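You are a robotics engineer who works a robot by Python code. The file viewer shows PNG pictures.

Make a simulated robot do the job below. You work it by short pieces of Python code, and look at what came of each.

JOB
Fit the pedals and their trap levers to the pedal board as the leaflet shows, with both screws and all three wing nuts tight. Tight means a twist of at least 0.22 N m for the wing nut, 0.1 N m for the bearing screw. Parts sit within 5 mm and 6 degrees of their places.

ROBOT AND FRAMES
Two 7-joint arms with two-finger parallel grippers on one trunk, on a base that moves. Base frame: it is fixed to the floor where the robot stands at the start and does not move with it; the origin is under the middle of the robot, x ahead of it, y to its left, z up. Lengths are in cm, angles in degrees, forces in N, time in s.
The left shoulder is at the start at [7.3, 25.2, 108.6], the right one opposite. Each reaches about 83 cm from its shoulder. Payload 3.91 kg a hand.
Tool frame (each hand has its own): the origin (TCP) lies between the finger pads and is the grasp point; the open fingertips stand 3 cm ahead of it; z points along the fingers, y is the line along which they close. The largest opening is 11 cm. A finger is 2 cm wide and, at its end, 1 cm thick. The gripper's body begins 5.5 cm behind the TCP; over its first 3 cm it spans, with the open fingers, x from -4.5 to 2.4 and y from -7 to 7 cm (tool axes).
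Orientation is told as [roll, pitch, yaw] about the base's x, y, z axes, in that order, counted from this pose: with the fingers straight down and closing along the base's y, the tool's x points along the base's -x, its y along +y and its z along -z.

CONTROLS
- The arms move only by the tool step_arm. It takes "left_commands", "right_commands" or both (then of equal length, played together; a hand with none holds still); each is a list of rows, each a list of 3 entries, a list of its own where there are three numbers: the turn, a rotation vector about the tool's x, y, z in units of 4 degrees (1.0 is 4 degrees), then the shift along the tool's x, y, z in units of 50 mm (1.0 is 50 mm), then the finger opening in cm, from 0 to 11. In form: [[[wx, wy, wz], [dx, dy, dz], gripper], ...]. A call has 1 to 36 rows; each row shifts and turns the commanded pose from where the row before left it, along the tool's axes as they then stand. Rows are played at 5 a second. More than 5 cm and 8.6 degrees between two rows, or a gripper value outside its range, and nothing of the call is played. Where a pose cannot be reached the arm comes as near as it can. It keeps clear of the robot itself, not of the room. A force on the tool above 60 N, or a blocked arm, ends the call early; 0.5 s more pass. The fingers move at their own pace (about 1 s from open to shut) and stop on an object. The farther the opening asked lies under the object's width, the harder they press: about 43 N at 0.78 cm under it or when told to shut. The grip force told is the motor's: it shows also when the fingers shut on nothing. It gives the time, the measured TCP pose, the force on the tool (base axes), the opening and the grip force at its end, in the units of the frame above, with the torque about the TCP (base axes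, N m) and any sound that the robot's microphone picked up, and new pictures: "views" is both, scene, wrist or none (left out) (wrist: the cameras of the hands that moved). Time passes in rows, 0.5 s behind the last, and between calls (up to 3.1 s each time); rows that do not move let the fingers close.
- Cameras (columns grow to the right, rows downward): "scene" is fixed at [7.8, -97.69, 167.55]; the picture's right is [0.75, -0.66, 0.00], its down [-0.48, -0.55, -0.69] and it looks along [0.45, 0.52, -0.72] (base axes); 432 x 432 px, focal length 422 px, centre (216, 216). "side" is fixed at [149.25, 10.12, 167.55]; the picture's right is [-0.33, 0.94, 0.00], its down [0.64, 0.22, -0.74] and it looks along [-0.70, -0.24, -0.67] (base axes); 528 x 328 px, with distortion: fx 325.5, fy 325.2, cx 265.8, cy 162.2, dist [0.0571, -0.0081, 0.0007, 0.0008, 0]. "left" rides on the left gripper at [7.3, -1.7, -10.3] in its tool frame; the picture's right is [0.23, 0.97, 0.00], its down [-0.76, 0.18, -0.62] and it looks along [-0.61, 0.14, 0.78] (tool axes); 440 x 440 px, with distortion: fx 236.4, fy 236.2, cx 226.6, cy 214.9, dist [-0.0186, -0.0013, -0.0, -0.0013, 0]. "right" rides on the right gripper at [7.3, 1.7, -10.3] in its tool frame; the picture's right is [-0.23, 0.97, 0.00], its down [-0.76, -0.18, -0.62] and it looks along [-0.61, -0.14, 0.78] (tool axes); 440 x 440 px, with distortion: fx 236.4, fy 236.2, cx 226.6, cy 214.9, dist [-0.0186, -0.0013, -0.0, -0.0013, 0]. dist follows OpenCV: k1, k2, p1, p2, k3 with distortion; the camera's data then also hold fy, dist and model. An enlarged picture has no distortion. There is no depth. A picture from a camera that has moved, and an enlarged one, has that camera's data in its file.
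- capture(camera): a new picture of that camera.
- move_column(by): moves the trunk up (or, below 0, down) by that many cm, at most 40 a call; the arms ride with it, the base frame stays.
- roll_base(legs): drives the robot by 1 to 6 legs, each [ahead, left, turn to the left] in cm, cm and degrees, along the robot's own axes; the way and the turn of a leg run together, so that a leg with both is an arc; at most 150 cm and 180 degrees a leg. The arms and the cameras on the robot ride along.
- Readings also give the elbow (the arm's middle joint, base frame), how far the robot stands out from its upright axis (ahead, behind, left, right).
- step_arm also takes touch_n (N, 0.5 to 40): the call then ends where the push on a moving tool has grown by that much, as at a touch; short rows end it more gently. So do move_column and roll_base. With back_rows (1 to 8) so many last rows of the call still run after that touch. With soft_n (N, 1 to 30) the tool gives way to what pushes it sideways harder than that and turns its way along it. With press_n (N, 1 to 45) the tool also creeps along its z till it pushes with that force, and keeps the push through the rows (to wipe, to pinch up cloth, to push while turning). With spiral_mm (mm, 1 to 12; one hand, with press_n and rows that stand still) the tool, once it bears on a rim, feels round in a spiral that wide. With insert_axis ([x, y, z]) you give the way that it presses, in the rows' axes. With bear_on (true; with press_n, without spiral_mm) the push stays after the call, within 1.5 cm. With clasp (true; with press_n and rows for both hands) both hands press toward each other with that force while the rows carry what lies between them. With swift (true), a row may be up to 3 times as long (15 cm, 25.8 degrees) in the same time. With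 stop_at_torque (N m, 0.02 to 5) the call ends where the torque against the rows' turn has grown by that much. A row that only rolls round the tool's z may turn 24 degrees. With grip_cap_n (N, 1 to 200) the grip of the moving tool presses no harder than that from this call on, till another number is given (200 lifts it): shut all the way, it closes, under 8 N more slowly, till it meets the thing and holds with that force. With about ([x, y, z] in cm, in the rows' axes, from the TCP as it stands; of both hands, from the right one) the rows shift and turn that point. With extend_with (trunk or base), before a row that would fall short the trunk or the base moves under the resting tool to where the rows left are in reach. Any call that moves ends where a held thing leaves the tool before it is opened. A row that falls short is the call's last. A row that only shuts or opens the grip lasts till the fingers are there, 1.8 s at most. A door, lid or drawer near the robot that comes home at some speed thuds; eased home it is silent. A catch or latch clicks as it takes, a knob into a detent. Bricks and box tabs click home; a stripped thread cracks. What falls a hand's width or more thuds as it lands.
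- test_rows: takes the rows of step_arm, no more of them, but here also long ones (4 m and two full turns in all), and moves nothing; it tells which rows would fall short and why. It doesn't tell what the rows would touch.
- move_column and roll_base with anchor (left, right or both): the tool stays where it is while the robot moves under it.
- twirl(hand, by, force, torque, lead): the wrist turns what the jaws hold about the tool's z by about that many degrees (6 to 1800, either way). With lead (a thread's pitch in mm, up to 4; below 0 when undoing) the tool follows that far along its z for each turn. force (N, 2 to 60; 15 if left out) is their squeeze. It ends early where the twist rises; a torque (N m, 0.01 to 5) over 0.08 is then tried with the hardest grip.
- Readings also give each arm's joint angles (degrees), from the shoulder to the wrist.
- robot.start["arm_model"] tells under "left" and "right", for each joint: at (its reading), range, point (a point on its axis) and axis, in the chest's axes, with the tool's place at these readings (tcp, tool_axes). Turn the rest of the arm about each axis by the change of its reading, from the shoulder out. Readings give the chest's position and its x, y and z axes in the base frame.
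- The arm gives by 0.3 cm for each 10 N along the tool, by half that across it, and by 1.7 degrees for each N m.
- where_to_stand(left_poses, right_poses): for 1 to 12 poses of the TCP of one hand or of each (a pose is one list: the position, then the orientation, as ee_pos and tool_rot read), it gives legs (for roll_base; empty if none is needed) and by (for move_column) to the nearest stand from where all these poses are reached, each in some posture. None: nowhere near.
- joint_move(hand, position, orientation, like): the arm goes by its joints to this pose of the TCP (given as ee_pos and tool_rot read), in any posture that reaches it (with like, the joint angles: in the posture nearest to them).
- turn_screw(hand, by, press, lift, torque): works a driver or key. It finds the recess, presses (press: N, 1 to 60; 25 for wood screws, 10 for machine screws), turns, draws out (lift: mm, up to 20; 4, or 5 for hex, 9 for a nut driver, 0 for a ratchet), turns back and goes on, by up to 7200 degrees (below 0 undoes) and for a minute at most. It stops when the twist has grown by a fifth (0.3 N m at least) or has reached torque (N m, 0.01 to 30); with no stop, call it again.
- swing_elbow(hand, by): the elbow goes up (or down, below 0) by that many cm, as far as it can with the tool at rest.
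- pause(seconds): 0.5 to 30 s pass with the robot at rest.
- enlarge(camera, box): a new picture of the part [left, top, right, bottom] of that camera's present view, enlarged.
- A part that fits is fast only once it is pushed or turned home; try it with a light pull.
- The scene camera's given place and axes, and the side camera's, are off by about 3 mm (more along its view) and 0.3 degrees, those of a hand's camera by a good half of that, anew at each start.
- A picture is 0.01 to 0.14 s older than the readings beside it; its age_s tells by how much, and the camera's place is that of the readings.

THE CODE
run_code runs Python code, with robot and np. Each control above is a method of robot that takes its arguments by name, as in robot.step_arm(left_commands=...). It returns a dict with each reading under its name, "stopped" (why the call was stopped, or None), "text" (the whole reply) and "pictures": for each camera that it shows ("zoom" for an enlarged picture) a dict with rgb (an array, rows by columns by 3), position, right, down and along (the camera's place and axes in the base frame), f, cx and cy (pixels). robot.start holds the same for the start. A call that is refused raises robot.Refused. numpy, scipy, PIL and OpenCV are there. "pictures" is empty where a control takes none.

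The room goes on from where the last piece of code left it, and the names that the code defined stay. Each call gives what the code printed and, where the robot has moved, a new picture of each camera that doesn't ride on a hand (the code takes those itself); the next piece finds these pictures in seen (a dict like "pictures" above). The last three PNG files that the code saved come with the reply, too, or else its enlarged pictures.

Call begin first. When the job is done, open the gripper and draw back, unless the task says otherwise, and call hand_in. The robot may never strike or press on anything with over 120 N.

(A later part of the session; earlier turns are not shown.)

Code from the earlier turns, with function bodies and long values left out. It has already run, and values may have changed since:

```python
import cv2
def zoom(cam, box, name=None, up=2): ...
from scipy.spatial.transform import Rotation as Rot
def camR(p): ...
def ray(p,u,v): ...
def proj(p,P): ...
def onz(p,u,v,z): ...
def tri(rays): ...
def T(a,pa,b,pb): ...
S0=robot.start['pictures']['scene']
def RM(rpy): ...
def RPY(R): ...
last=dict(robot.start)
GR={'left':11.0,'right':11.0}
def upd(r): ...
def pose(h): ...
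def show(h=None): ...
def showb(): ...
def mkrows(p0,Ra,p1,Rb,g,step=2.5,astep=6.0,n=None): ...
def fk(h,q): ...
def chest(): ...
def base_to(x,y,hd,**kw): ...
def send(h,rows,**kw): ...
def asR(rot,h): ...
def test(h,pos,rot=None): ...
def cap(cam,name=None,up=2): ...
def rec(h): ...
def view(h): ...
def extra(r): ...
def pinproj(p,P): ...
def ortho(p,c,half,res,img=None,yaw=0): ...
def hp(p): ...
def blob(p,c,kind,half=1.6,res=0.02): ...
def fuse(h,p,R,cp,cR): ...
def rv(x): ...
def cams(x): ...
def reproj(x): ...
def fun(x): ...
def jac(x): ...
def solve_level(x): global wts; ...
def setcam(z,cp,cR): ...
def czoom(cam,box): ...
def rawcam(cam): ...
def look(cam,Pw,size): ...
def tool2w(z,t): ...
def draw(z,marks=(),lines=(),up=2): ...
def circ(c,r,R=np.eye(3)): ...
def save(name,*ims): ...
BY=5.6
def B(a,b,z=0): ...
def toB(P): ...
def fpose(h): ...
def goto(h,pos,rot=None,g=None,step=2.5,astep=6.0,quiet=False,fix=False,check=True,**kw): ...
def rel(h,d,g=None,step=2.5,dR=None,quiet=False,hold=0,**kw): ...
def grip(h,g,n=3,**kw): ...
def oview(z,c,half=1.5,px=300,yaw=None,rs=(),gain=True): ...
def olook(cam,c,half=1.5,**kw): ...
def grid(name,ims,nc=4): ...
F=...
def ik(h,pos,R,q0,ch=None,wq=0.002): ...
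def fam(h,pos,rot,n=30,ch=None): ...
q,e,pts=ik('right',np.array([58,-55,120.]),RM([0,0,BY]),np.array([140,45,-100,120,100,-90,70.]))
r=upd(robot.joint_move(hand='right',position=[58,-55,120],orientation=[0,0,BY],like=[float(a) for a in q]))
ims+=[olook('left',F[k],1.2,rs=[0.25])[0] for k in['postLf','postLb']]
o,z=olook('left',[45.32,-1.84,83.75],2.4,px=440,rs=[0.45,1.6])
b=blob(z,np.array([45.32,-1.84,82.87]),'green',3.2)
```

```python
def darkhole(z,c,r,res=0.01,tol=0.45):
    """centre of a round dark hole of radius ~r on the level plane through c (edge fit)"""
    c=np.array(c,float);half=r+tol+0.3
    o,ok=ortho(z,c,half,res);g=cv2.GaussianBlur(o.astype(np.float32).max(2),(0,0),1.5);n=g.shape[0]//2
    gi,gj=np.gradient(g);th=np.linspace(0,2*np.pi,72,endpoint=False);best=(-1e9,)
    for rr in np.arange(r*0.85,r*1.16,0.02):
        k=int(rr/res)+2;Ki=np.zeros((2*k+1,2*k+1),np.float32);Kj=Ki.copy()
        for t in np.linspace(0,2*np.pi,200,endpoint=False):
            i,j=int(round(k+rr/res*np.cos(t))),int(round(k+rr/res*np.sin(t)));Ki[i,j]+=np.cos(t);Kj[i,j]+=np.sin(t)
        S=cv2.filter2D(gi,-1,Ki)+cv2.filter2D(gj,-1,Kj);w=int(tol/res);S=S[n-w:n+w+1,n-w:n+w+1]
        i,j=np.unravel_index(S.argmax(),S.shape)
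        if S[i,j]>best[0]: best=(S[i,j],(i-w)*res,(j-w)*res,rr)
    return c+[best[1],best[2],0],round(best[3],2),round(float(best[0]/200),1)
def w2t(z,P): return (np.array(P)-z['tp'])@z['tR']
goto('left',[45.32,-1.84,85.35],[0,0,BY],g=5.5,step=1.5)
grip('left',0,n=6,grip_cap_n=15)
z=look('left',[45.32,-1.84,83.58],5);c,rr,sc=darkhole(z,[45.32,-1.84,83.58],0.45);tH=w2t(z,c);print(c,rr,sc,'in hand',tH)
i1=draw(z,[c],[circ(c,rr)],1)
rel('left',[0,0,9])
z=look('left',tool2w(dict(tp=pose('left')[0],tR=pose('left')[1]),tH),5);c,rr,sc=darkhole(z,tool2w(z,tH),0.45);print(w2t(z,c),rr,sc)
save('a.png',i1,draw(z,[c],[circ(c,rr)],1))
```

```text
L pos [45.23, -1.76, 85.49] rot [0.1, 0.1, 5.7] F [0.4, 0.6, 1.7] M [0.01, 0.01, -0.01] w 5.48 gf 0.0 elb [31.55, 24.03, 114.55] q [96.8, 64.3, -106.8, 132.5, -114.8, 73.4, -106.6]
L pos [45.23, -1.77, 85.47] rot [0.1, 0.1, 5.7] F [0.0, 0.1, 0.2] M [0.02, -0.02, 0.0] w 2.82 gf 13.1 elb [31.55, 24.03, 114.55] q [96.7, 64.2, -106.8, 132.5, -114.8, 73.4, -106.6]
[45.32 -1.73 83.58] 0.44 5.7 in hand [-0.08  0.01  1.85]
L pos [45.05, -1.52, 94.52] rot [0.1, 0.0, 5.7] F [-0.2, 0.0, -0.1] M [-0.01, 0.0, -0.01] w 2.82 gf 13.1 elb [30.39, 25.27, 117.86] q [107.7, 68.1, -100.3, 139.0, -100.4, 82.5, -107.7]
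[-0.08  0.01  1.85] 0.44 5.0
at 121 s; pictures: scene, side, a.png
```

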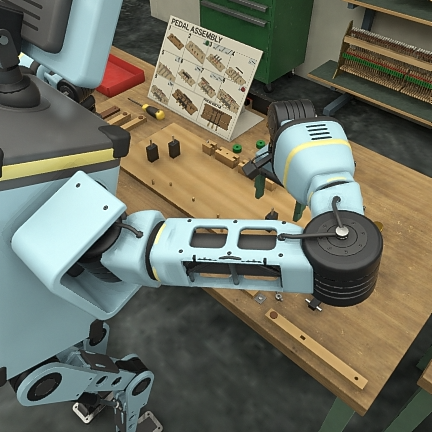

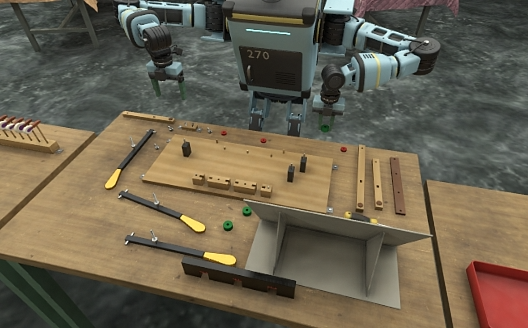

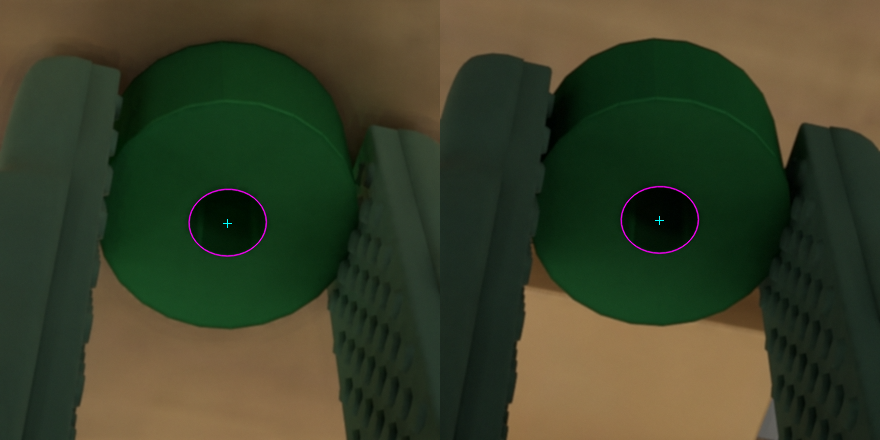

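```python
def align(h,t,Pw,rot,n=3,tol=0.05,verbose=True):
    """bring tool-frame point t to world point Pw with orientation rot"""
    Rb=asR(rot,h);t=np.array(t,float);Pw=np.array(Pw,float)
    for i in range(n+1):
        p,R=fpose(h);e=Pw-(p+R@t);ea=Rot.from_matrix(Rb@R.T).as_rotvec(degrees=True)
        if i==n or (np.linalg.norm(e[:2])<tol and abs(e[2])<0.12 and np.linalg.norm(ea)<0.2): break
        k=1.0 if (i==0 or np.linalg.norm(e)>0.25) else 0.7
        Rn=rv(ea*k)@R;pn=p+R@t+e*k-Rn@t
        r=send(h,mkrows(p,R,pn,Rn,GR[h],1.5,4))
        if r['stopped']: raise RuntimeError(r['stopped'])
    if verbose: print('aligned err',e,ea,'iters',i)
    return e
def carry(h,t,Pw,rot,**kw):
    Rb=asR(rot,h);return goto(h,np.array(Pw,float)-Rb@np.array(t,float),Rb,**kw)
def where(h,t): 
    p,R=fpose(h);return p+R@np.array(t,float)
def down(h,d,touch=4,step=0.15,**kw):
    p0=pose(h)[0];r=rel(h,[0,0,-d],step=step,touch_n=touch,quiet=True,**kw)
    print('down',np.round(p0[2]-pose(h)[0][2],2),'of',d,'pos',last[h+'_ee_pos'],'F',last[h+'_force'],'M',last[h+'_moment'],'w',last[h+'_grip_width'],r['stopped']);return r
tB=tH+[0,0,1.58]
F['pegL']=B(-19.47,9.5,84.78);F['pegM']=B(-19.47,0,84.78);F['pegR']=B(-19.47,-9.5,84.78)
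goto('left',[50,-12,97],[0,0,BY],quiet=True)
carry('left',tB,F['pegL']+[0,0,4],[0,0,BY],quiet=True)
carry('left',tB,F['pegL']+[0,0,0.4],[0,0,BY],step=1,quiet=True)
align('left',tB,F['pegL']+[0,0,0.4],[0,0,BY])
r=down('left',1.6,touch=3)
print(where('left',tB),F['pegL'])
z=look('left',F['pegL'],6);z2=look('side',F['pegL'],10)
save('a.png',draw(z,up=1),draw(z2,up=1.35))
```

```text
aligned err [ 0.04 -0.    0.05] [ 0.07  0.06 -0.08] iters 3
  >> stopped in row 11 (left hand): the force on the tool changed by as much as was asked; the commanded pose now lies on the row's line, as far along as the tool got
down 1.26 of 1.6 pos [58.76, -19.08, 87.25] F [0.7, -0.1, -0.1] M [0.02, 0.02, 0.02] w 2.82 stopped in row 11 (left hand): the force on the tool changed by as much as was asked; the commanded pose now lies on the row's line, as far along as the tool got
[ 58.88 -18.98  83.81] [ 58.93 -18.93  84.78]
at 129 s; pictures: scene, side, a.png
```

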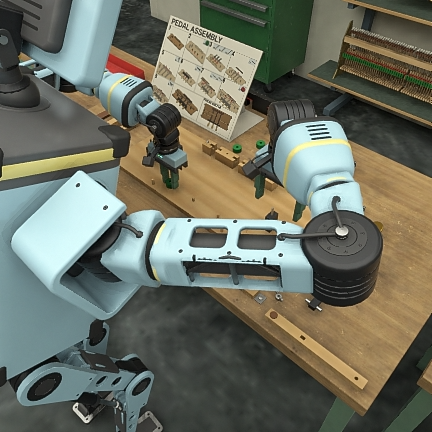

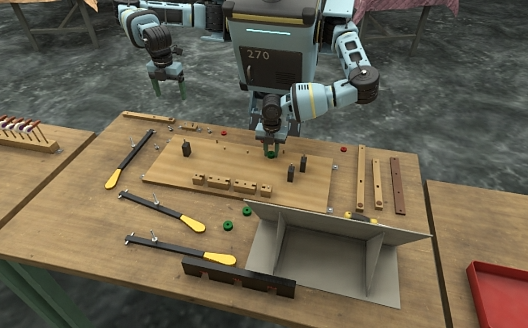

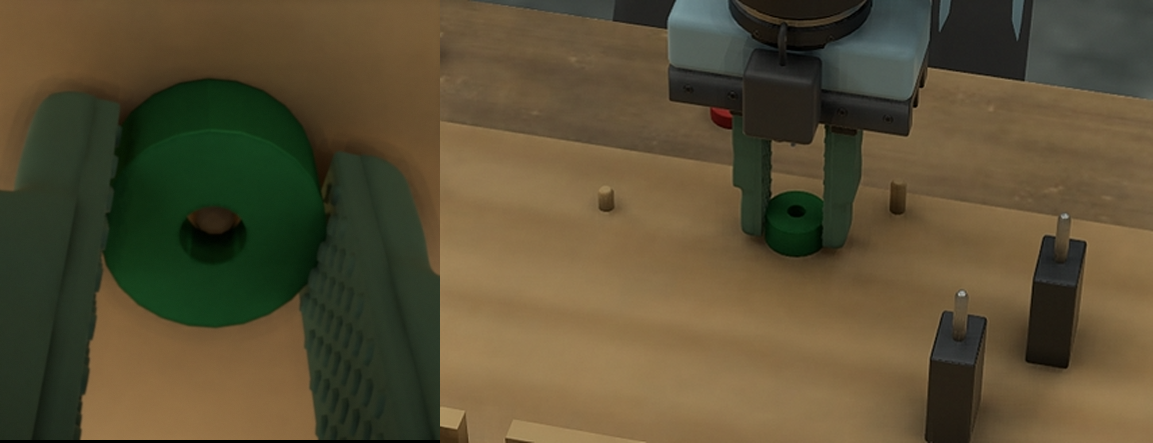

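```python
grip('left',4.6,n=3)
rel('left',[0,0,12],quiet=True)
goto('left',[52,3,108],[0,0,BY],quiet=True)
def chest_at(bx,by,hd):
    c,C=chest();x0,y0,h0=last['robot x, y, heading'];Rz=rv([0,0,hd-h0])
    return np.array([bx,by,0])+Rz@(c-[x0,y0,0]),Rz@C
def reach(h,stand,poses):
    ch=chest_at(*stand);q=np.array(last[h+'_joint angles'])
    for p in poses:
        q,e,pts=ik(h,np.array(p[:3],float),RM(p[3:]),q,ch);print('  ',p,'err',round(e,2),np.round(q),'elb',np.round(pts[3]))
for st in [(31,-20,15),(33,-25,5.6),(30,-15,25)]:
    print(st);reach('right',st,[[86.5,-18.1,85.4,0,0,45],[93.9,-21.7,85.4,0,0,45],[60,-28.4,87.2,0,0,30],[60.8,-37.8,87.2,0,0,30]])
showb()
print('leg',onz(S0,96,279,0))
```

```text
L pos [58.76, -19.09, 87.25] rot [0.0, 0.0, 5.7] F [-0.5, 0.8, 0.4] M [0.01, 0.0, -0.02] w 4.62 gf 0.0 elb [47.38, 8.64, 113.6] q [100.6, 26.3, -100.6, 102.4, -102.1, 77.4, -101.1]
(31, -20, 15)
   [86.5, -18.1, 85.4, 0, 0, 45] err 0.0 [ 105.   23. -108.   79.   88.  -70.   28.] elb [ 75. -45. 115.]
   [93.9, -21.7, 85.4, 0, 0, 45] err 0.0 [ 103.   22. -105.   61.   93.  -71.   10.] elb [ 75. -44. 114.]
   [60, -28.4, 87.2, 0, 0, 30] err 0.0 [  93.   44. -104.  142.   61.  -84.   86.] elb [ 71. -57. 111.]
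   [60.8, -37.8, 87.2, 0, 0, 30] err 1.81 [  94.   65. -108.  144.   61.  -77.   68.] elb [ 64. -67. 114.]
(33, -25, 5.6)
   [86.5, -18.1, 85.4, 0, 0, 45] err 0.0 [ 103.    1. -106.   62.   91.  -72.   22.] elb [ 73. -44. 114.]
   [93.9, -21.7, 85.4, 0, 0, 45] err 0.0 [ 101.   -3. -104.   38.   94.  -74.    3.] elb [ 72. -42. 113.]
   [60, -28.4, 87.2, 0, 0, 30] err 0.0 [  94.   24. -102.  132.   66.  -86.   86.] elb [ 71. -57. 109.]
   [60.8, -37.8, 87.2, 0, 0, 30] err 0.0 [  95.   43. -106.  141.   62.  -83.   77.] elb [ 67. -68. 111.]
(30, -15, 25)
   [86.5, -18.1, 85.4, 0, 0, 45] err 0.0 [ 107.   45. -111.   95.   85.  -67.   31.] elb [ 77. -45. 117.]
   [93.9, -21.7, 85.4, 0, 0, 45] err 0.0 [ 106.   45. -109.   79.   91.  -68.   14.] elb [ 77. -45. 116.]
   [60, -28.4, 87.2, 0, 0, 30] err 3.72 [  94.   65. -111.  144.   60.  -76.   79.] elb [ 71. -55. 113.]
   [60.8, -37.8, 87.2, 0, 0, 30] err 4.23 [  91.   92. -111.  144.   60.  -67.   52.] elb [ 60. -65. 118.]
base [15.74, -31.67, 5.0] chest [18.37, -31.21, 119.85] [0.9324, 0.0822, -0.3519] trunk [-45.1, 6.3] out [47.2, 28.0, 61.5, 60.7]
leg [41.81 28.73  0.  ]
at 134 s; pictures: scene, side
```

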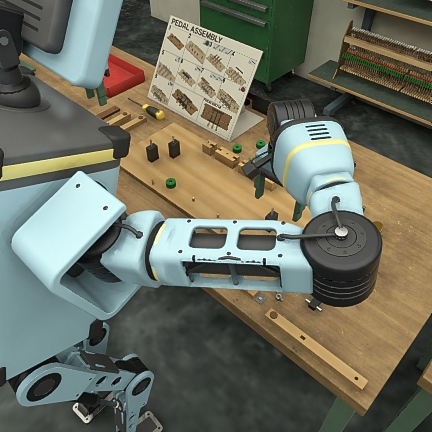

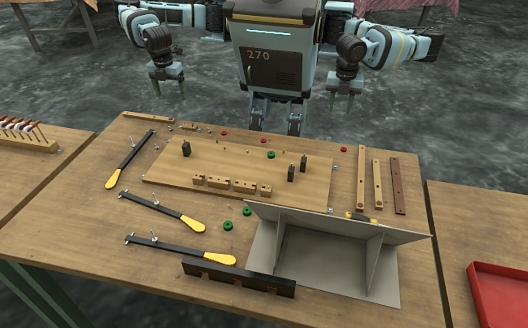

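```python
r=base_to(30,-21,13)
goto('right',[84,-26,103],[0,0,45],g=5.2)
carry('right',[0,0,0],[86.52,-18.15,96],[0,0,45],quiet=True)
z=look('right',[86.52,-18.15,83.58],6);c,rr,sc=darkhole(z,[86.52,-18.15,83.58],0.45);print(c,rr,sc);G2=c
show('right')
save('a.png',draw(z,[c],[circ(c,rr)],1),draw(look('side',[90,-18,95],45),up=1.35))
```

```text
base [29.92, -20.46, 13.0] chest [32.52, -19.91, 120.05] [0.912, 0.2105, -0.3521] trunk [-45.0, 6.4] out [47.3, 28.0, 61.5, 60.6]
R pos [84.1, -25.93, 103.05] rot [0.1, 0.2, 44.8] F [0.5, 0.5, 0.8] M [0.04, 0.02, -0.01] w 5.19 gf 0.1 elb [71.57, -54.11, 124.78] q [122.9, 35.0, -102.2, 94.9, 99.8, -84.3, 26.5]
[ 86.5  -18.06  83.58] 0.44 10.2
R pos [86.61, -18.18, 96.03] rot [-0.3, -0.1, 45.2] F [-0.7, -0.2, 0.5] M [0.0, 0.03, 0.01] w 5.19 gf 0.0 elb [73.36, -45.56, 120.36] q [114.1, 20.7, -102.8, 78.7, 95.2, -79.3, 25.1]
at 140 s; pictures: scene, side, a.png
```

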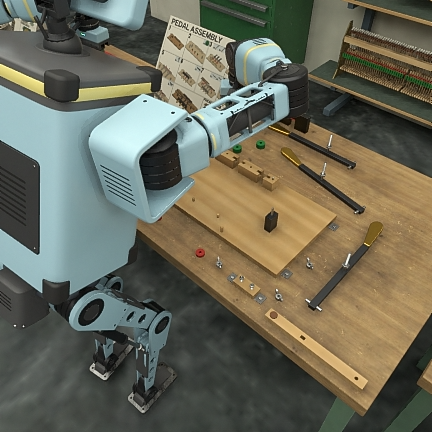

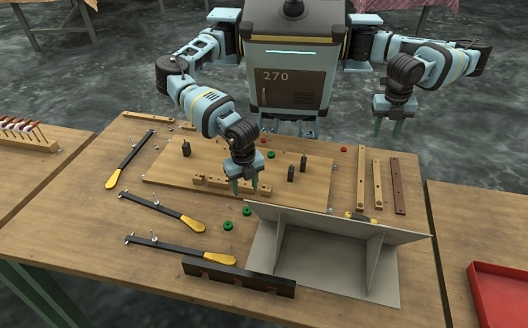

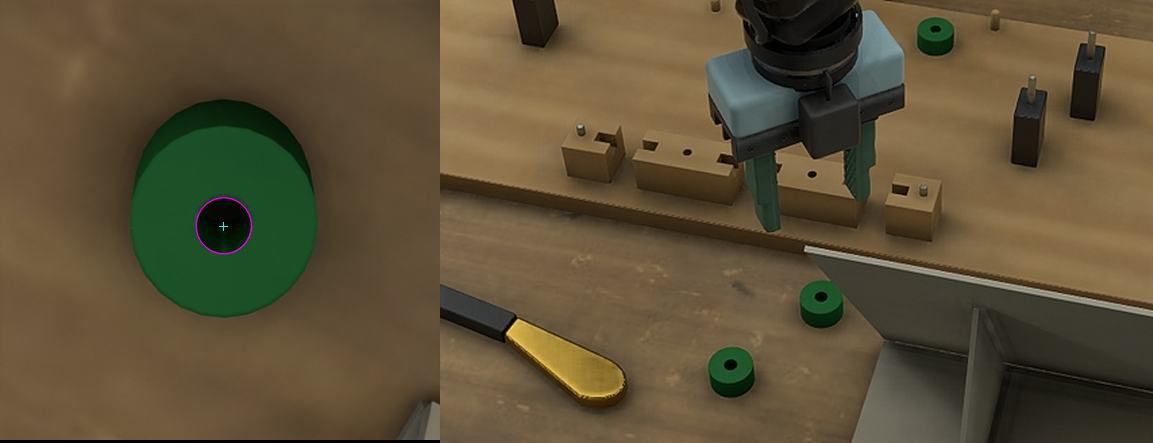

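```python
def pick_ring(h,c,yaw,ztop,rh,zt=85.35,gopen=5.2,cap_n=15):
    goto(h,[c[0],c[1],zt+2.5],[0,0,yaw],g=gopen,step=2,quiet=True)
    align(h,[0,0,0],[c[0],c[1],zt+2.5],[0,0,yaw],n=1)
    r=down(h,2.5,touch=5,step=0.5)
    if r['stopped']: raise RuntimeError('touched')
    grip(h,0,n=6,grip_cap_n=cap_n)
    z=look(h,[c[0],c[1],ztop],5);cc,rr,sc=darkhole(z,[c[0],c[1],ztop],rh);t=w2t(z,cc)
    rel(h,[0,0,3],step=1,quiet=True);rel(h,[0,0,8],quiet=True)
    p,R=pose(h);z=look(h,p+R@t,5);cc,rr,sc=darkhole(z,tool2w(z,t),rh);t2=w2t(z,cc);print('in hand',t,t2,rr,sc,last[h+'_grip_width'])
    return t2,draw(z,[cc],[circ(cc,rr)],1)
def put_felt(h,tH,Pg,yaw):
    tB=tH+[0,0,1.58]
    carry(h,tB,Pg+[0,0,5],[0,0,yaw],quiet=True)
    carry(h,tB,Pg+[0,0,0.4],[0,0,yaw],step=1,quiet=True)
    align(h,tB,Pg+[0,0,0.4],[0,0,yaw])
    r=down(h,1.7,touch=3)
    w=where(h,tB);print(w,Pg)
    return w
tH,i1=pick_ring('right',G2,45,83.58,0.45)
goto('right',[80,-26,100],[0,0,30],quiet=True)
r=base_to(20,-26,5.6)
goto('right',[62,-29,98],[0,0,BY],quiet=True)
w=put_felt('right',tH,F['pegM'],BY)
save('a.png',i1,draw(look('right',F['pegM'],6),up=1))
```

```text
aligned err [ 0.11 -0.06  0.03] [-0.33 -0.1   0.36] iters 1
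down 2.33 of 2.5 pos [86.53, -17.93, 85.53] F [0.4, -0.2, 0.2] M [-0.01, 0.01, 0.0] w 5.19 None
R pos [86.53, -17.92, 85.53] rot [0.2, -0.2, 44.6] F [-0.5, -0.1, 1.1] M [0.04, 0.0, 0.05] w 2.87 gf 12.2 elb [73.01, -43.81, 114.75] q [104.2, 17.3, -107.0, 71.9, 90.1, -70.0, 23.8]
in hand [ 0.06 -0.01  1.92] [ 0.06 -0.02  1.92] 0.44 5.1 2.87
base [20.0, -26.0, 5.4] chest [22.77, -26.02, 119.87] [0.9322, 0.0889, -0.3509] trunk [-45.0, 6.4] out [52.7, 28.0, 61.4, 50.1]
aligned err [-0.1  -0.05 -0.06] [0.28 0.04 0.18] iters 3
  >> stopped in row 6 (right hand): the force on the tool changed by as much as was asked; the commanded pose now lies on the row's line, as far along as the tool got
down 0.66 of 1.7 pos [59.95, -28.32, 88.11] F [-0.2, -0.4, -0.5] M [0.02, 0.0, 0.03] w 2.72 stopped in row 6 (right hand): the force on the tool changed by as much as was asked; the commanded pose now lies on the row's line, as far along as the tool got
[ 59.95 -28.32  84.63] [ 59.85 -28.38  84.78]
at 160 s; pictures: scene, side, a.png
```

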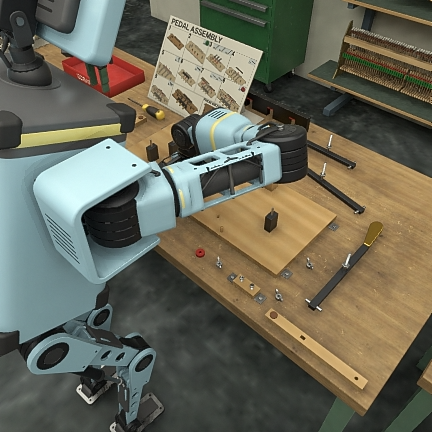

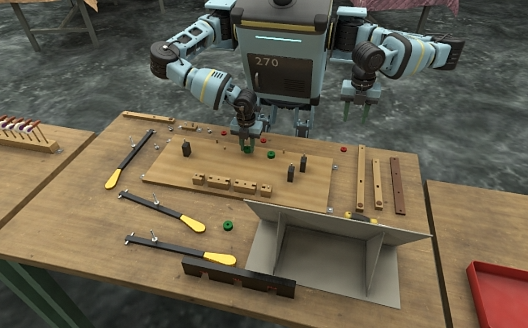

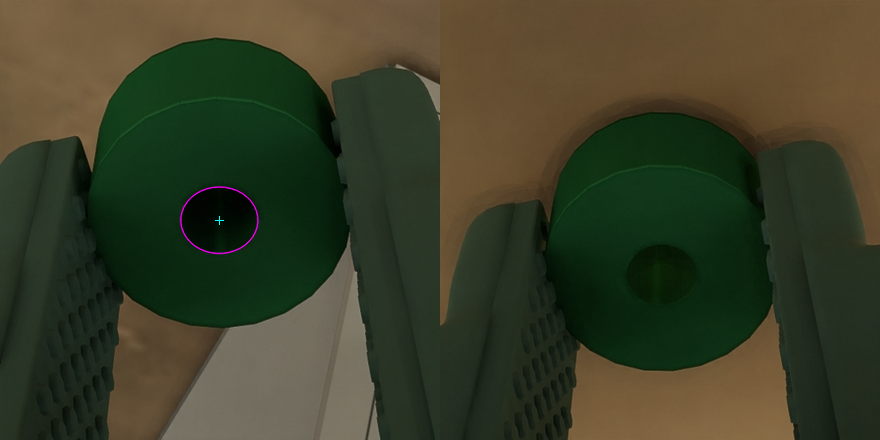

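```python
tB=tH+[0,0,1.58]
rel('right',[-0.12,-0.06,0.1],quiet=True);print(where('right',tB)-F['pegM'])
r=down('right',1.4,touch=4);print(where('right',tB)-F['pegM'])
save('a.png',draw(look('right',F['pegM'],6),up=1),draw(look('side',F['pegM'],10),up=1.35))
```

```text
[ 0.07 -0.09 -0.02]
  >> stopped in row 9 (right hand): the force on the tool changed by as much as was asked; the commanded pose now lies on the row's line, as far along as the tool got
down 0.93 of 1.4 pos [59.81, -28.37, 87.22] F [-0.5, -0.5, 0.4] M [0.01, -0.01, -0.02] w 2.72 stopped in row 9 (right hand): the force on the tool changed by as much as was asked; the commanded pose now lies on the row's line, as far along as the tool got
[-0.06 -0.04 -1.02]
at 162 s; pictures: scene, side, a.png
```

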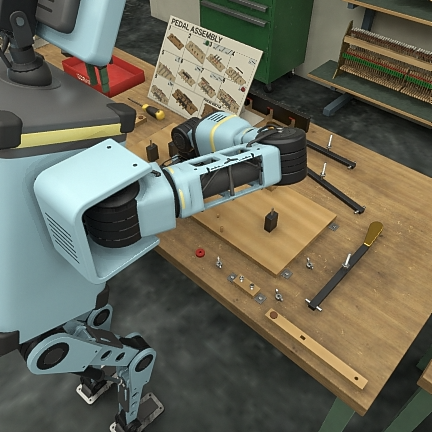

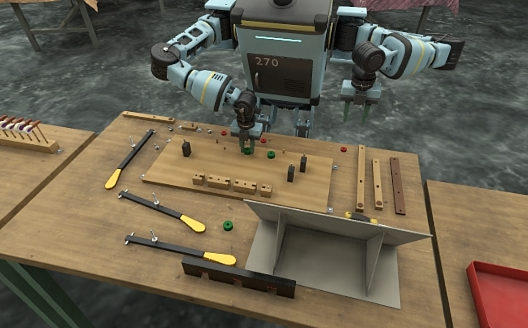

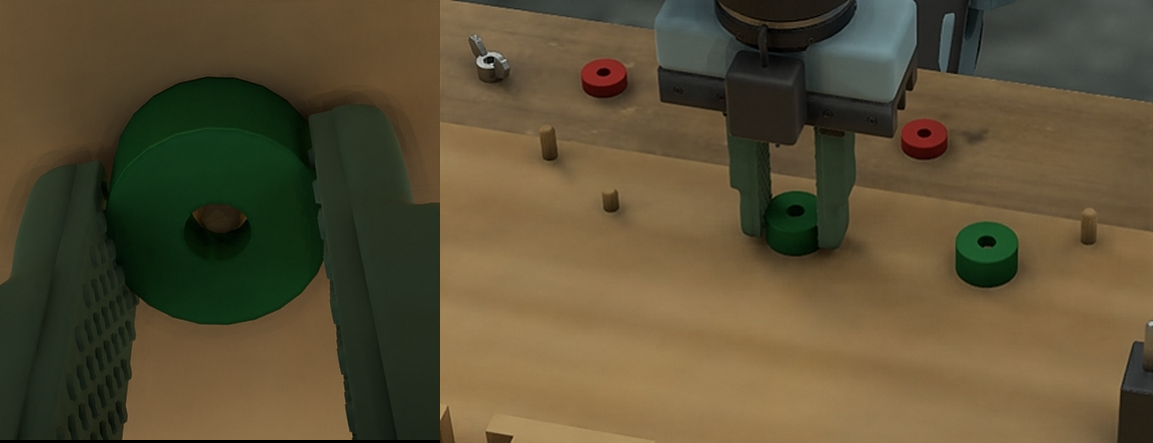

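```python
grip('right',4.6,n=3)
rel('right',[0,0,6],quiet=True)
cm=F['pegM']+[0,0,0.58];cum=np.zeros(3);t0=None
for d in [(0,0,0),(0.1,0,0),(0.1,0,0),(-0.1,0,0),(-0.1,0,0),(0,0.1,0),(0,0.1,0),(0,-0.1,0),(0,-0.1,0),(0.05,0.05,0),(-0.05,-0.05,0),(1,0,0),(-1,0,0),(0,1,0),(0,-1,0),(0,0,-1.5),(0,0,1.5),(0,0,3),(0,0,-3)]:
    rel('right',d,quiet=True);cum+=d
    z=look('right',cm,5)
    if t0 is None: z0=z
    zz=setcam(z,z0['position']+cum,camR(z0));c,rr,sc=darkhole(zz,cm,0.45)
    if t0 is None: t0=c
    print(cum,'true-cmd',(t0-c)[:2],'read-cmd',z['tp']-z0['tp']-cum,'rot',Rot.from_matrix(z['tR']@z0['tR'].T).as_rotvec(degrees=True))
```

```text
R pos [59.81, -28.37, 87.22] rot [-0.3, 0.1, 5.4] F [0.2, -0.4, 1.0] M [-0.03, 0.0, 0.0] w 4.62 gf 0.0 elb [59.87, -57.44, 116.51] q [108.3, 21.5, -110.3, 109.7, 80.4, -71.3, 90.3]
[0. 0. 0.] true-cmd [0. 0.] read-cmd [0. 0. 0.] rot [0. 0. 0.]
[0.1 0.  0. ] true-cmd [0.01 0.04] read-cmd [0.03 0.1  0.01] rot [ 0.03  0.05 -0.  ]
[0.2 0.  0. ] true-cmd [-0.06  0.01] read-cmd [-0.06  0.09  0.01] rot [ 0.03  0.05 -0.01]
[0.1 0.  0. ] true-cmd [0.08 0.01] read-cmd [0.   0.01 0.14] rot [0.07 0.04 0.06]
[0. 0. 0.] true-cmd [ 0.12 -0.07] read-cmd [0.15 0.01 0.18] rot [ 0.04  0.07 -0.03]
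[0.  0.1 0. ] true-cmd [ 0.11 -0.03] read-cmd [0.02 0.03 0.1 ] rot [ 0.14  0.02 -0.02]
[0.  0.2 0. ] true-cmd [ 0.07 -0.12] read-cmd [ 0.01 -0.06  0.11] rot [0.05 0.05 0.03]
[0.  0.1 0. ] true-cmd [ 0.07 -0.02] read-cmd [0.01 0.05 0.11] rot [0.05 0.05 0.03]
[0. 0. 0.] true-cmd [ 0.08 -0.06] read-cmd [ 0.06 -0.03  0.14] rot [ 0.07  0.04 -0.08]
[0.05 0.05 0.  ] true-cmd [0.02 0.03] read-cmd [-0.03  0.1   0.04] rot [ 0.07 -0.03 -0.06]
[0. 0. 0.] true-cmd [ 0.08 -0.06] read-cmd [0.07 0.02 0.  ] rot [0.06 0.07 0.03]
[1. 0. 0.] true-cmd [ 0.1  -0.11] read-cmd [ 0.01 -0.1  -0.04] rot [0.03 0.12 0.03]
[0. 0. 0.] true-cmd [ 0.05 -0.07] read-cmd [ 0.   -0.01  0.18] rot [ 0.08 -0.05 -0.15]
[0. 1. 0.] true-cmd [ 0.02 -0.1 ] read-cmd [-0.02 -0.03  0.08] rot [-0.09  0.04 -0.15]
[0. 0. 0.] true-cmd [ 0.06 -0.13] read-cmd [-0.04 -0.04  0.04] rot [ 0.15  0.05 -0.02]
[ 0.   0.  -1.5] true-cmd [ 0.1  -0.08] read-cmd [-0.05 -0.09  0.09] rot [ 0.03  0.1  -0.01]
[0. 0. 0.] true-cmd [-0.03 -0.15] read-cmd [-0.07 -0.13  0.12] rot [ 0.02  0.14 -0.07]
[0. 0. 3.] true-cmd [-0.06 -0.12] read-cmd [-0.08 -0.1   0.04] rot [0.1  0.04 0.02]
[0. 0. 0.] true-cmd [-0.02 -0.18] read-cmd [-0.02 -0.11 -0.15] rot [0.07 0.08 0.  ]
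at 174 s; pictures: scene, side, 448_zoom.png, 450_zoom.png, 452_zoom.png
```

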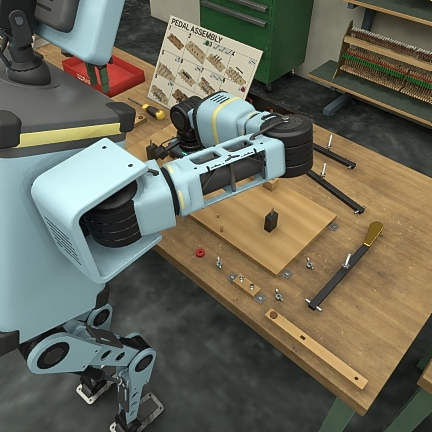

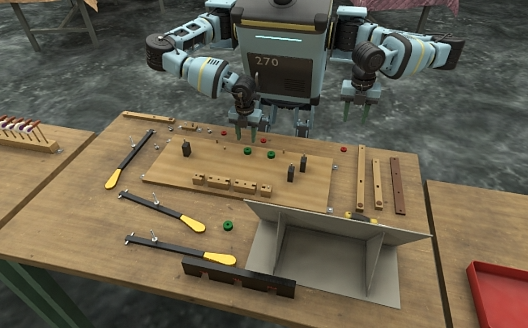

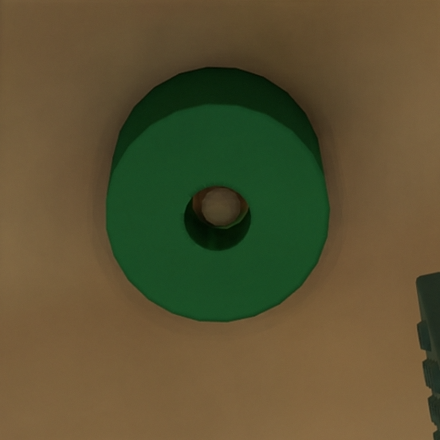

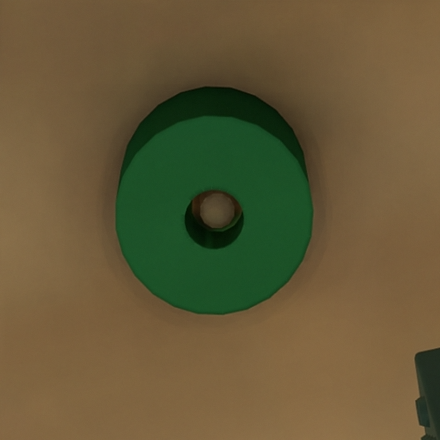

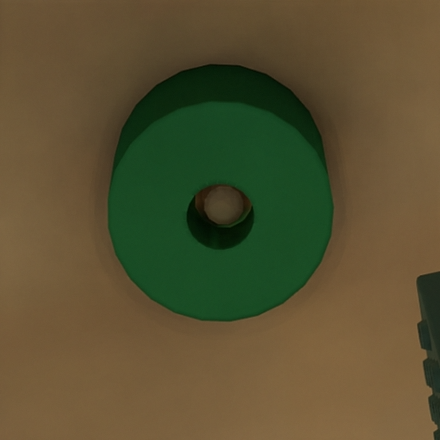

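```python
def spiral(h,press=6,mm=3,n=3,**kw):
    r=upd(robot.step_arm(**{h+'_commands':[[[0,0,0],[0,0,0],float(GR[h])]]*n},press_n=press,spiral_mm=mm,**kw));extra(r)
    print('pos',last[h+'_ee_pos'],'rot',last[h+'_tool_rot'],'F',last[h+'_force'],'M',last[h+'_moment'],'w',last[h+'_grip_width']);return r
goto('right',[68,-38,103],[0,0,20],g=5.2,quiet=True)
r=base_to(31,-19,15)
goto('right',[88,-26,101],[0,0,60],quiet=True)
goto('right',[93.89,-21.72,95],[0,0,60],quiet=True)
z=look('right',[93.89,-21.72,83.58],6);G3,rr,sc=darkhole(z,[93.89,-21.72,83.58],0.45);print(G3,rr,sc)
tH,i1=pick_ring('right',G3,60,83.58,0.45)
goto('right',[80,-30,101],[0,0,30],quiet=True)
r=base_to(20,-28,5.6)
goto('right',[62,-38,98],[0,0,BY],quiet=True)
w=put_felt('right',tH,F['pegR'],BY)
if w[2]>84.1:
    spiral('right',6,2);print(where('right',tH+[0,0,1.58]))
save('a.png',i1,draw(look('right',F['pegR'],6),up=1))
```

```text
base [31.25, -19.04, 14.8] chest [33.54, -18.46, 120.01] [0.9055, 0.2391, -0.3506] trunk [-45.0, 6.4] out [51.4, 28.0, 61.5, 50.2]
[ 93.87 -21.74  83.58] 0.44 10.8
aligned err [0.06 0.01 0.1 ] [ 0.13  0.39 -0.03] iters 1
down 2.32 of 2.5 pos [93.86, -21.77, 85.41] F [0.1, -0.1, -0.7] M [0.02, 0.0, -0.02] w 5.24 None
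R pos [93.86, -21.75, 85.4] rot [-0.4, -0.1, 60.1] F [-0.3, -0.3, -0.3] M [0.0, 0.01, 0.04] w 2.8 gf 13.0 elb [74.81, -44.14, 113.75] q [102.1, 22.8, -103.0, 63.0, 89.8, -71.9, -4.1]
in hand [-0.1  -0.01  1.86] [-0.11 -0.01  1.86] 0.44 6.3 2.74
base [19.75, -28.26, 5.7] chest [22.32, -27.98, 119.95] [0.9323, 0.0927, -0.3497] trunk [-45.1, 6.4] out [49.5, 28.0, 61.5, 55.8]
aligned err [-0.01 -0.05 -0.02] [-0.01  0.06 -0.06] iters 1
  >> stopped in row 7 (right hand): the force on the tool changed by as much as was asked; the commanded pose now lies on the row's line, as far along as the tool got
down 0.56 of 1.7 pos [60.68, -37.76, 88.03] F [-0.4, -0.5, 0.5] M [0.01, 0.0, 0.0] w 2.74 stopped in row 7 (right hand): the force on the tool changed by as much as was asked; the commanded pose now lies on the row's line, as far along as the tool got
[ 60.8  -37.79  84.63] [ 60.78 -37.84  84.78]
  >> the right tool went since the first touch: [-0.08, 0.0, -0.01]
pos [60.67, -37.75, 87.03] rot [-0.5, -0.1, 7.1] F [0.0, 1.9, 4.7] M [0.12, -0.07, -0.05] w 2.74
[ 60.75 -37.9   83.67]
at 218 s; pictures: scene, side, a.png
```

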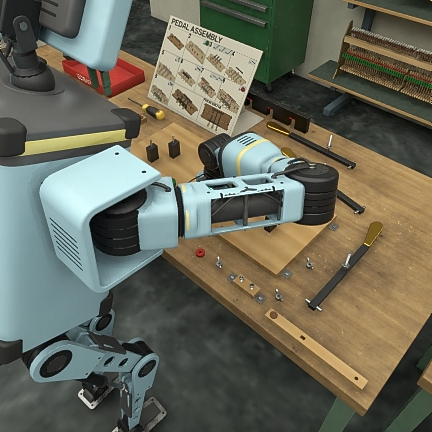

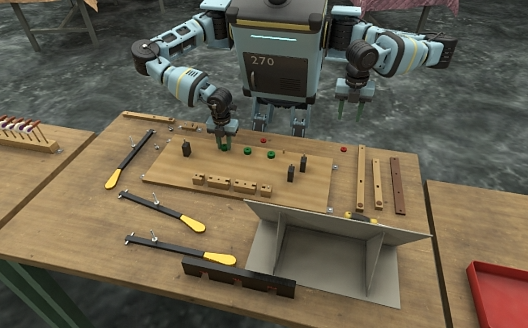

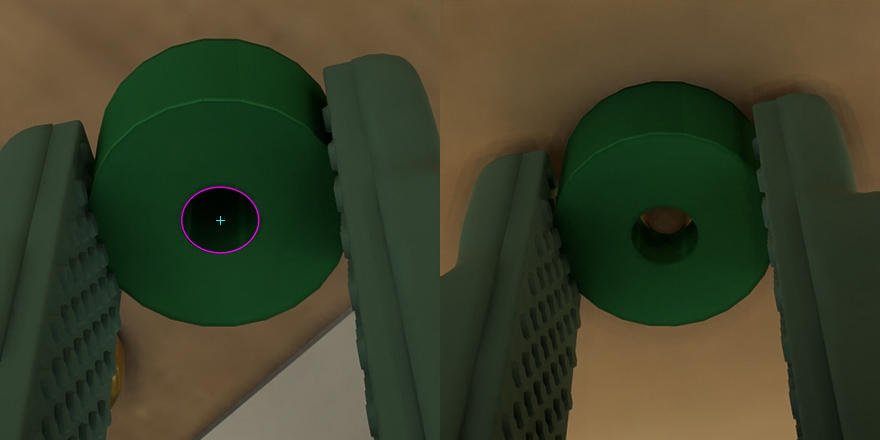

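```python
rel('right',[0,0,0.12],quiet=True)
grip('right',4.6,n=3)
rel('right',[0,0,13],quiet=True)
r=base_to(30,-30,8)
ims=[]
goto('right',B(4,-9,98),[0,0,BY],g=9,fix=True)
o,z=olook('right',B(0,-9,86.98),5.5,px=550);ims.append(o)
hs=[]
for k in ['holeR']:
    z=look('right',F[k],3);hs.append(darkhole(z,F[k],0.32));print(k,toB(hs[-1][0]),hs[-1][1:])
small=[olook('right',F['pinR'],1.2,rs=[0.25],px=270)[0],olook('right',B(0,-9.5,86.98),2.5,px=270)[0]]
goto('right',B(3,5,99),[0,0,BY+20],g=9,fix=True)
o,z=olook('right',B(0,9,86.98),5.5,px=550);ims.append(o)
for k in ['holeL','holeR']:
    z=look('right',F[k],3);hs.append(darkhole(z,F[k],0.32));print(k,toB(hs[-1][0]),hs[-1][1:])
small+=[olook('right',F['pinL'],1.2,rs=[0.25],px=270)[0],olook('right',B(0,0,86.98),2.5,px=270)[0]]
save('a.png',ims[1],ims[0]);grid('b.png',small,4)
```

```text
R pos [60.64, -37.79, 87.04] rot [-0.1, -0.3, 6.6] F [1.4, -0.2, -0.2] M [0.01, 0.0, -0.02] w 4.62 gf 0.1 elb [56.91, -67.22, 115.18] q [105.0, 35.8, -107.1, 116.1, 76.1, -74.0, 82.0]
base [29.76, -30.47, 7.9] chest [32.61, -29.51, 119.62] [0.9252, 0.1276, -0.3573] trunk [-44.8, 6.7] out [44.4, 28.0, 61.5, 50.1]
R pos [84.04, -35.09, 97.95] rot [-0.3, -0.3, 5.5] F [0.0, -0.3, -0.4] M [-0.03, -0.02, 0.04] w 8.96 gf 0.2 elb [70.45, -62.7, 119.95] q [113.3, 27.3, -97.1, 89.0, 91.9, -84.2, 63.8]
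holeR [-0.   -4.79 86.98] (np.float64(0.33), 12.6)
R pos [81.67, -21.23, 99.01] rot [-0.2, -0.4, 25.9] F [0.0, -0.1, 0.1] M [0.01, 0.02, 0.0] w 8.96 gf 0.0 elb [71.32, -49.99, 120.29] q [113.9, 6.0, -95.9, 74.3, 93.8, -85.4, 49.8]
holeL [-0.03  4.73 86.98] (np.float64(0.33), 11.6)
holeR [-0.06 -4.78 86.98] (np.float64(0.33), 10.1)
at 228 s; pictures: scene, side, a.png, b.png
```

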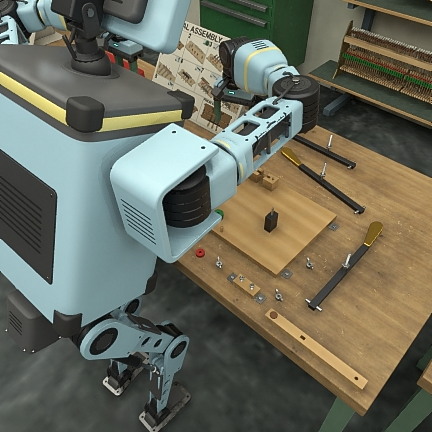

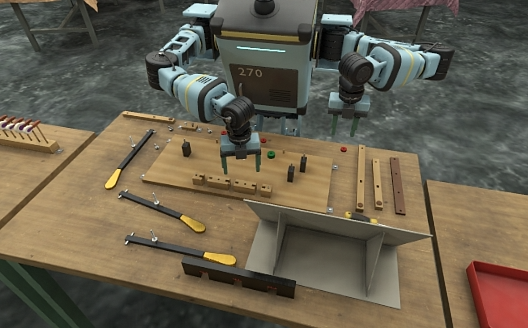

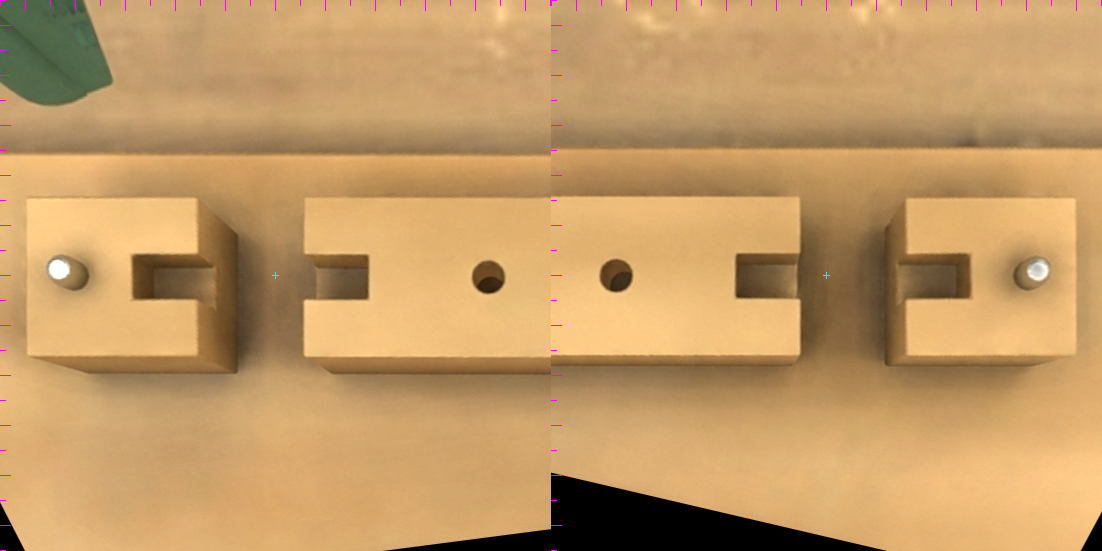

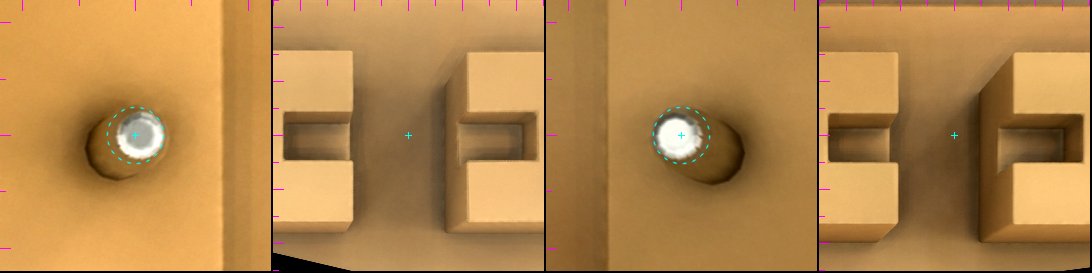

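```python
goto('right',[80,-45,104],[0,0,0],quiet=True)
r=base_to(32,-40,12)
axB=np.array([93.1,-61.6,83.2]);dB=84.8
def along(ax,dd,s,z=None,lat=0):
    t=np.radians(dd);P=np.array(ax,float)+[s*np.cos(t)-lat*np.sin(t),s*np.sin(t)+lat*np.cos(t),0]
    if z is not None: P[2]=z
    return P
goto('right',along(axB,dB,-4,98),[0,0,dB-180],g=9,fix=True)
o1,zB1=olook('right',axB,3,px=450,yaw=dB)
goto('right',along(axB,dB,17,99),[0,0,dB-180],g=9,fix=True)
o2,zB2=olook('right',along(axB,dB,24),3,px=450,yaw=dB)
zB3=look('right',along(axB,dB,15,87),9)
save('a.png',o1,o2,draw(zB3,up=1))
zs=look('side',along(axB,dB,12,84),30);save('b.png',draw(zs,up=2))
```

```text
base [31.68, -39.79, 12.1] chest [34.9, -39.01, 119.67] [0.9135, 0.1934, -0.3578] trunk [-44.8, 6.7] out [52.7, 28.0, 61.5, 53.9]
R pos [92.73, -65.78, 98.06] rot [-0.1, 0.1, -95.3] F [-0.4, 0.4, -0.7] M [-0.01, -0.02, -0.01] w 8.96 gf 0.0 elb [68.1, -84.07, 120.13] q [115.7, 55.8, -99.7, 86.4, 93.0, -84.1, 137.5]
R pos [94.68, -44.77, 98.9] rot [0.1, 0.1, -95.2] F [0.0, 0.1, -0.3] M [-0.02, 0.0, -0.04] w 8.96 gf 0.1 elb [74.74, -68.49, 120.2] q [114.6, 25.9, -98.5, 70.1, 95.4, -84.5, 150.9]
at 239 s; pictures: scene, side, a.png, b.png
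```

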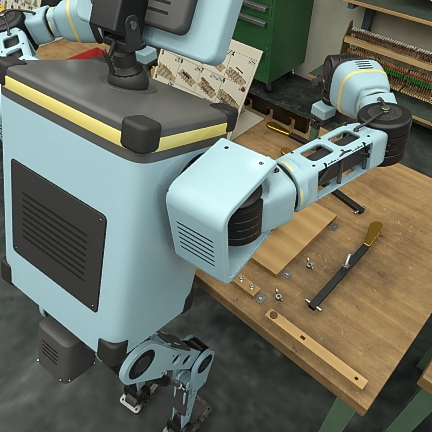

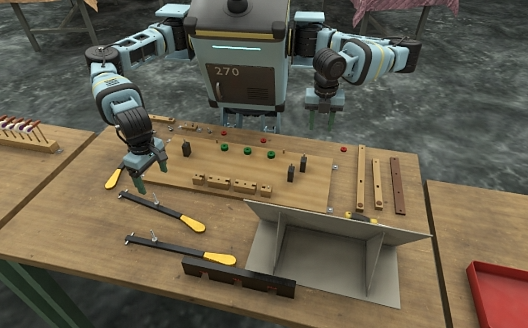

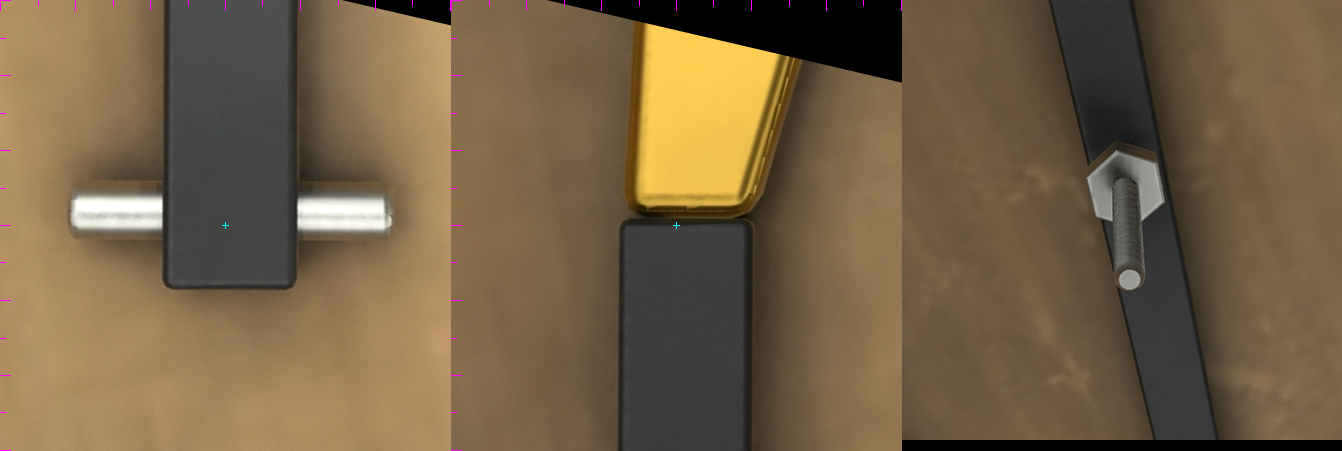

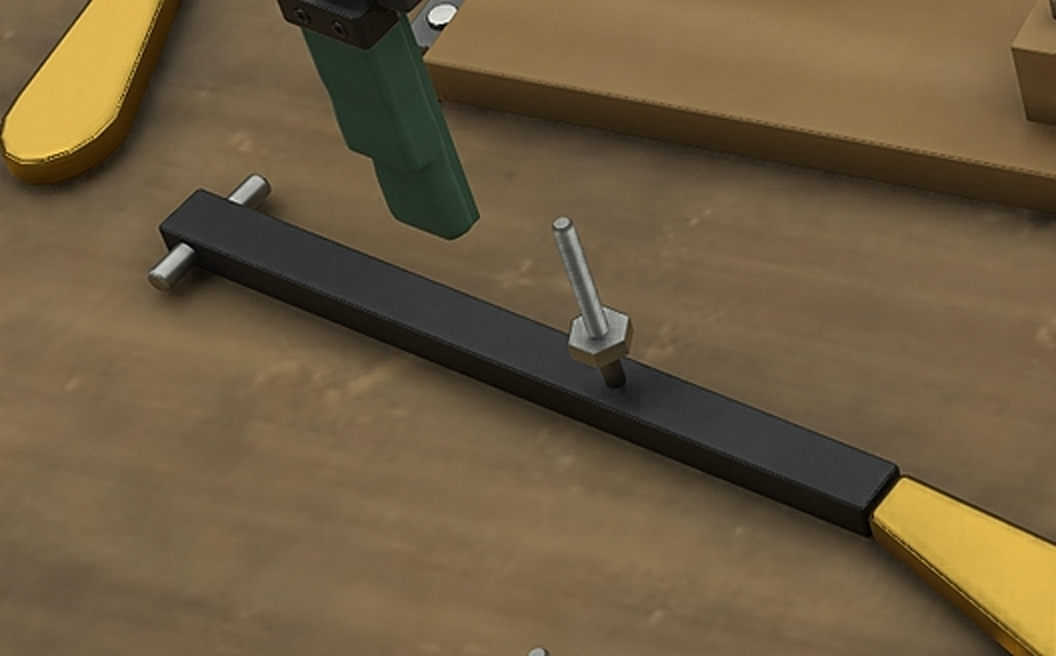

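```python
axB=along(axB,dB,0.12,lat=-0.07);dB=84.6
def pick_pedal(ax,dd,yaw,s=18.3):
    h='right';P=along(ax,dd,s,85.25)
    goto(h,P+[0,0,9],[0,0,yaw],g=4.0,quiet=True)
    goto(h,P+[0,0,2.5],[0,0,yaw],step=1.5,quiet=True)
    align(h,[0,0,0],P+[0,0,2.5],[0,0,yaw],n=2)
    r=down(h,2.5,touch=5,step=0.5)
    if r['stopped']: raise RuntimeError('touched')
    align(h,[0,0,0],P,[0,0,yaw],n=1)
    grip(h,0,n=6,grip_cap_n=200)
    o,z=olook(h,along(ax,dd,23.95,83.2),2,px=400,yaw=dd)
    tA=w2t(z,along(ax,dd,0,82.6));tJ=w2t(z,along(ax,dd,23.95,83.2));print('axle in hand',tA,'junction',tJ)
    rel(h,[0,0,3],step=0.5,hold=3)
    p,R=pose(h);z2=look(h,p+R@tJ,5.2);o2=oview(z2,tool2w(z2,tJ),2,px=400,yaw=dd)
    return tA,tJ,o,o2
tA,tJ,o,o2=pick_pedal(axB,dB,dB-180)
p,R=fpose('right')
def pedlines(p,R,tA):
    ax=p+R@tA;ex=R[:,0]*np.sign(-tA[0]);ey=R[:,1];ez=-R[:,2]
    return [[ax+ex*s+ey*l+ez*0.6 for s,l in[(-1,.9),(24,.9),(24,-.9),(-1,-.9),(-1,.9)]],[ax+ey*2.15,ax-ey*2.15]]
tA[1]=0
zs=look('side',p+R@tA*0.6,30)
save('a.png',o,o2);save('b.png',draw(zs,[],pedlines(p,R,tA),2))
```

```text
aligned err [-0.05 -0.03  0.1 ] [ 0.3   0.03 -0.15] iters 2
down 2.42 of 2.5 pos [94.98, -43.3, 85.14] F [-0.5, -0.7, -0.3] M [-0.01, -0.01, 0.0] w 3.99 None
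aligned err [0.1  0.07 0.05] [-0.21  0.03  0.05] iters 1
R pos [94.81, -43.31, 85.24] rot [-0.1, 0.2, -95.6] F [0.6, -1.0, 0.4] M [0.03, -0.04, 0.02] w 1.79 gf 42.7 elb [74.84, -64.97, 112.95] q [101.4, 20.1, -100.9, 60.1, 89.3, -73.2, 148.5]
axle in hand [-18.21   0.08   2.53] junction [5.74 0.05 2.02]
R pos [94.93, -43.43, 88.28] rot [-0.2, 0.2, -95.6] F [0.2, -0.8, -8.2] M [0.04, 0.02, -0.02] w 1.79 gf 43.3 elb [75.16, -65.91, 114.98] q [105.1, 21.5, -101.3, 63.2, 91.3, -75.3, 149.7]
at 250 s; pictures: scene, side, a.png, b.png
```

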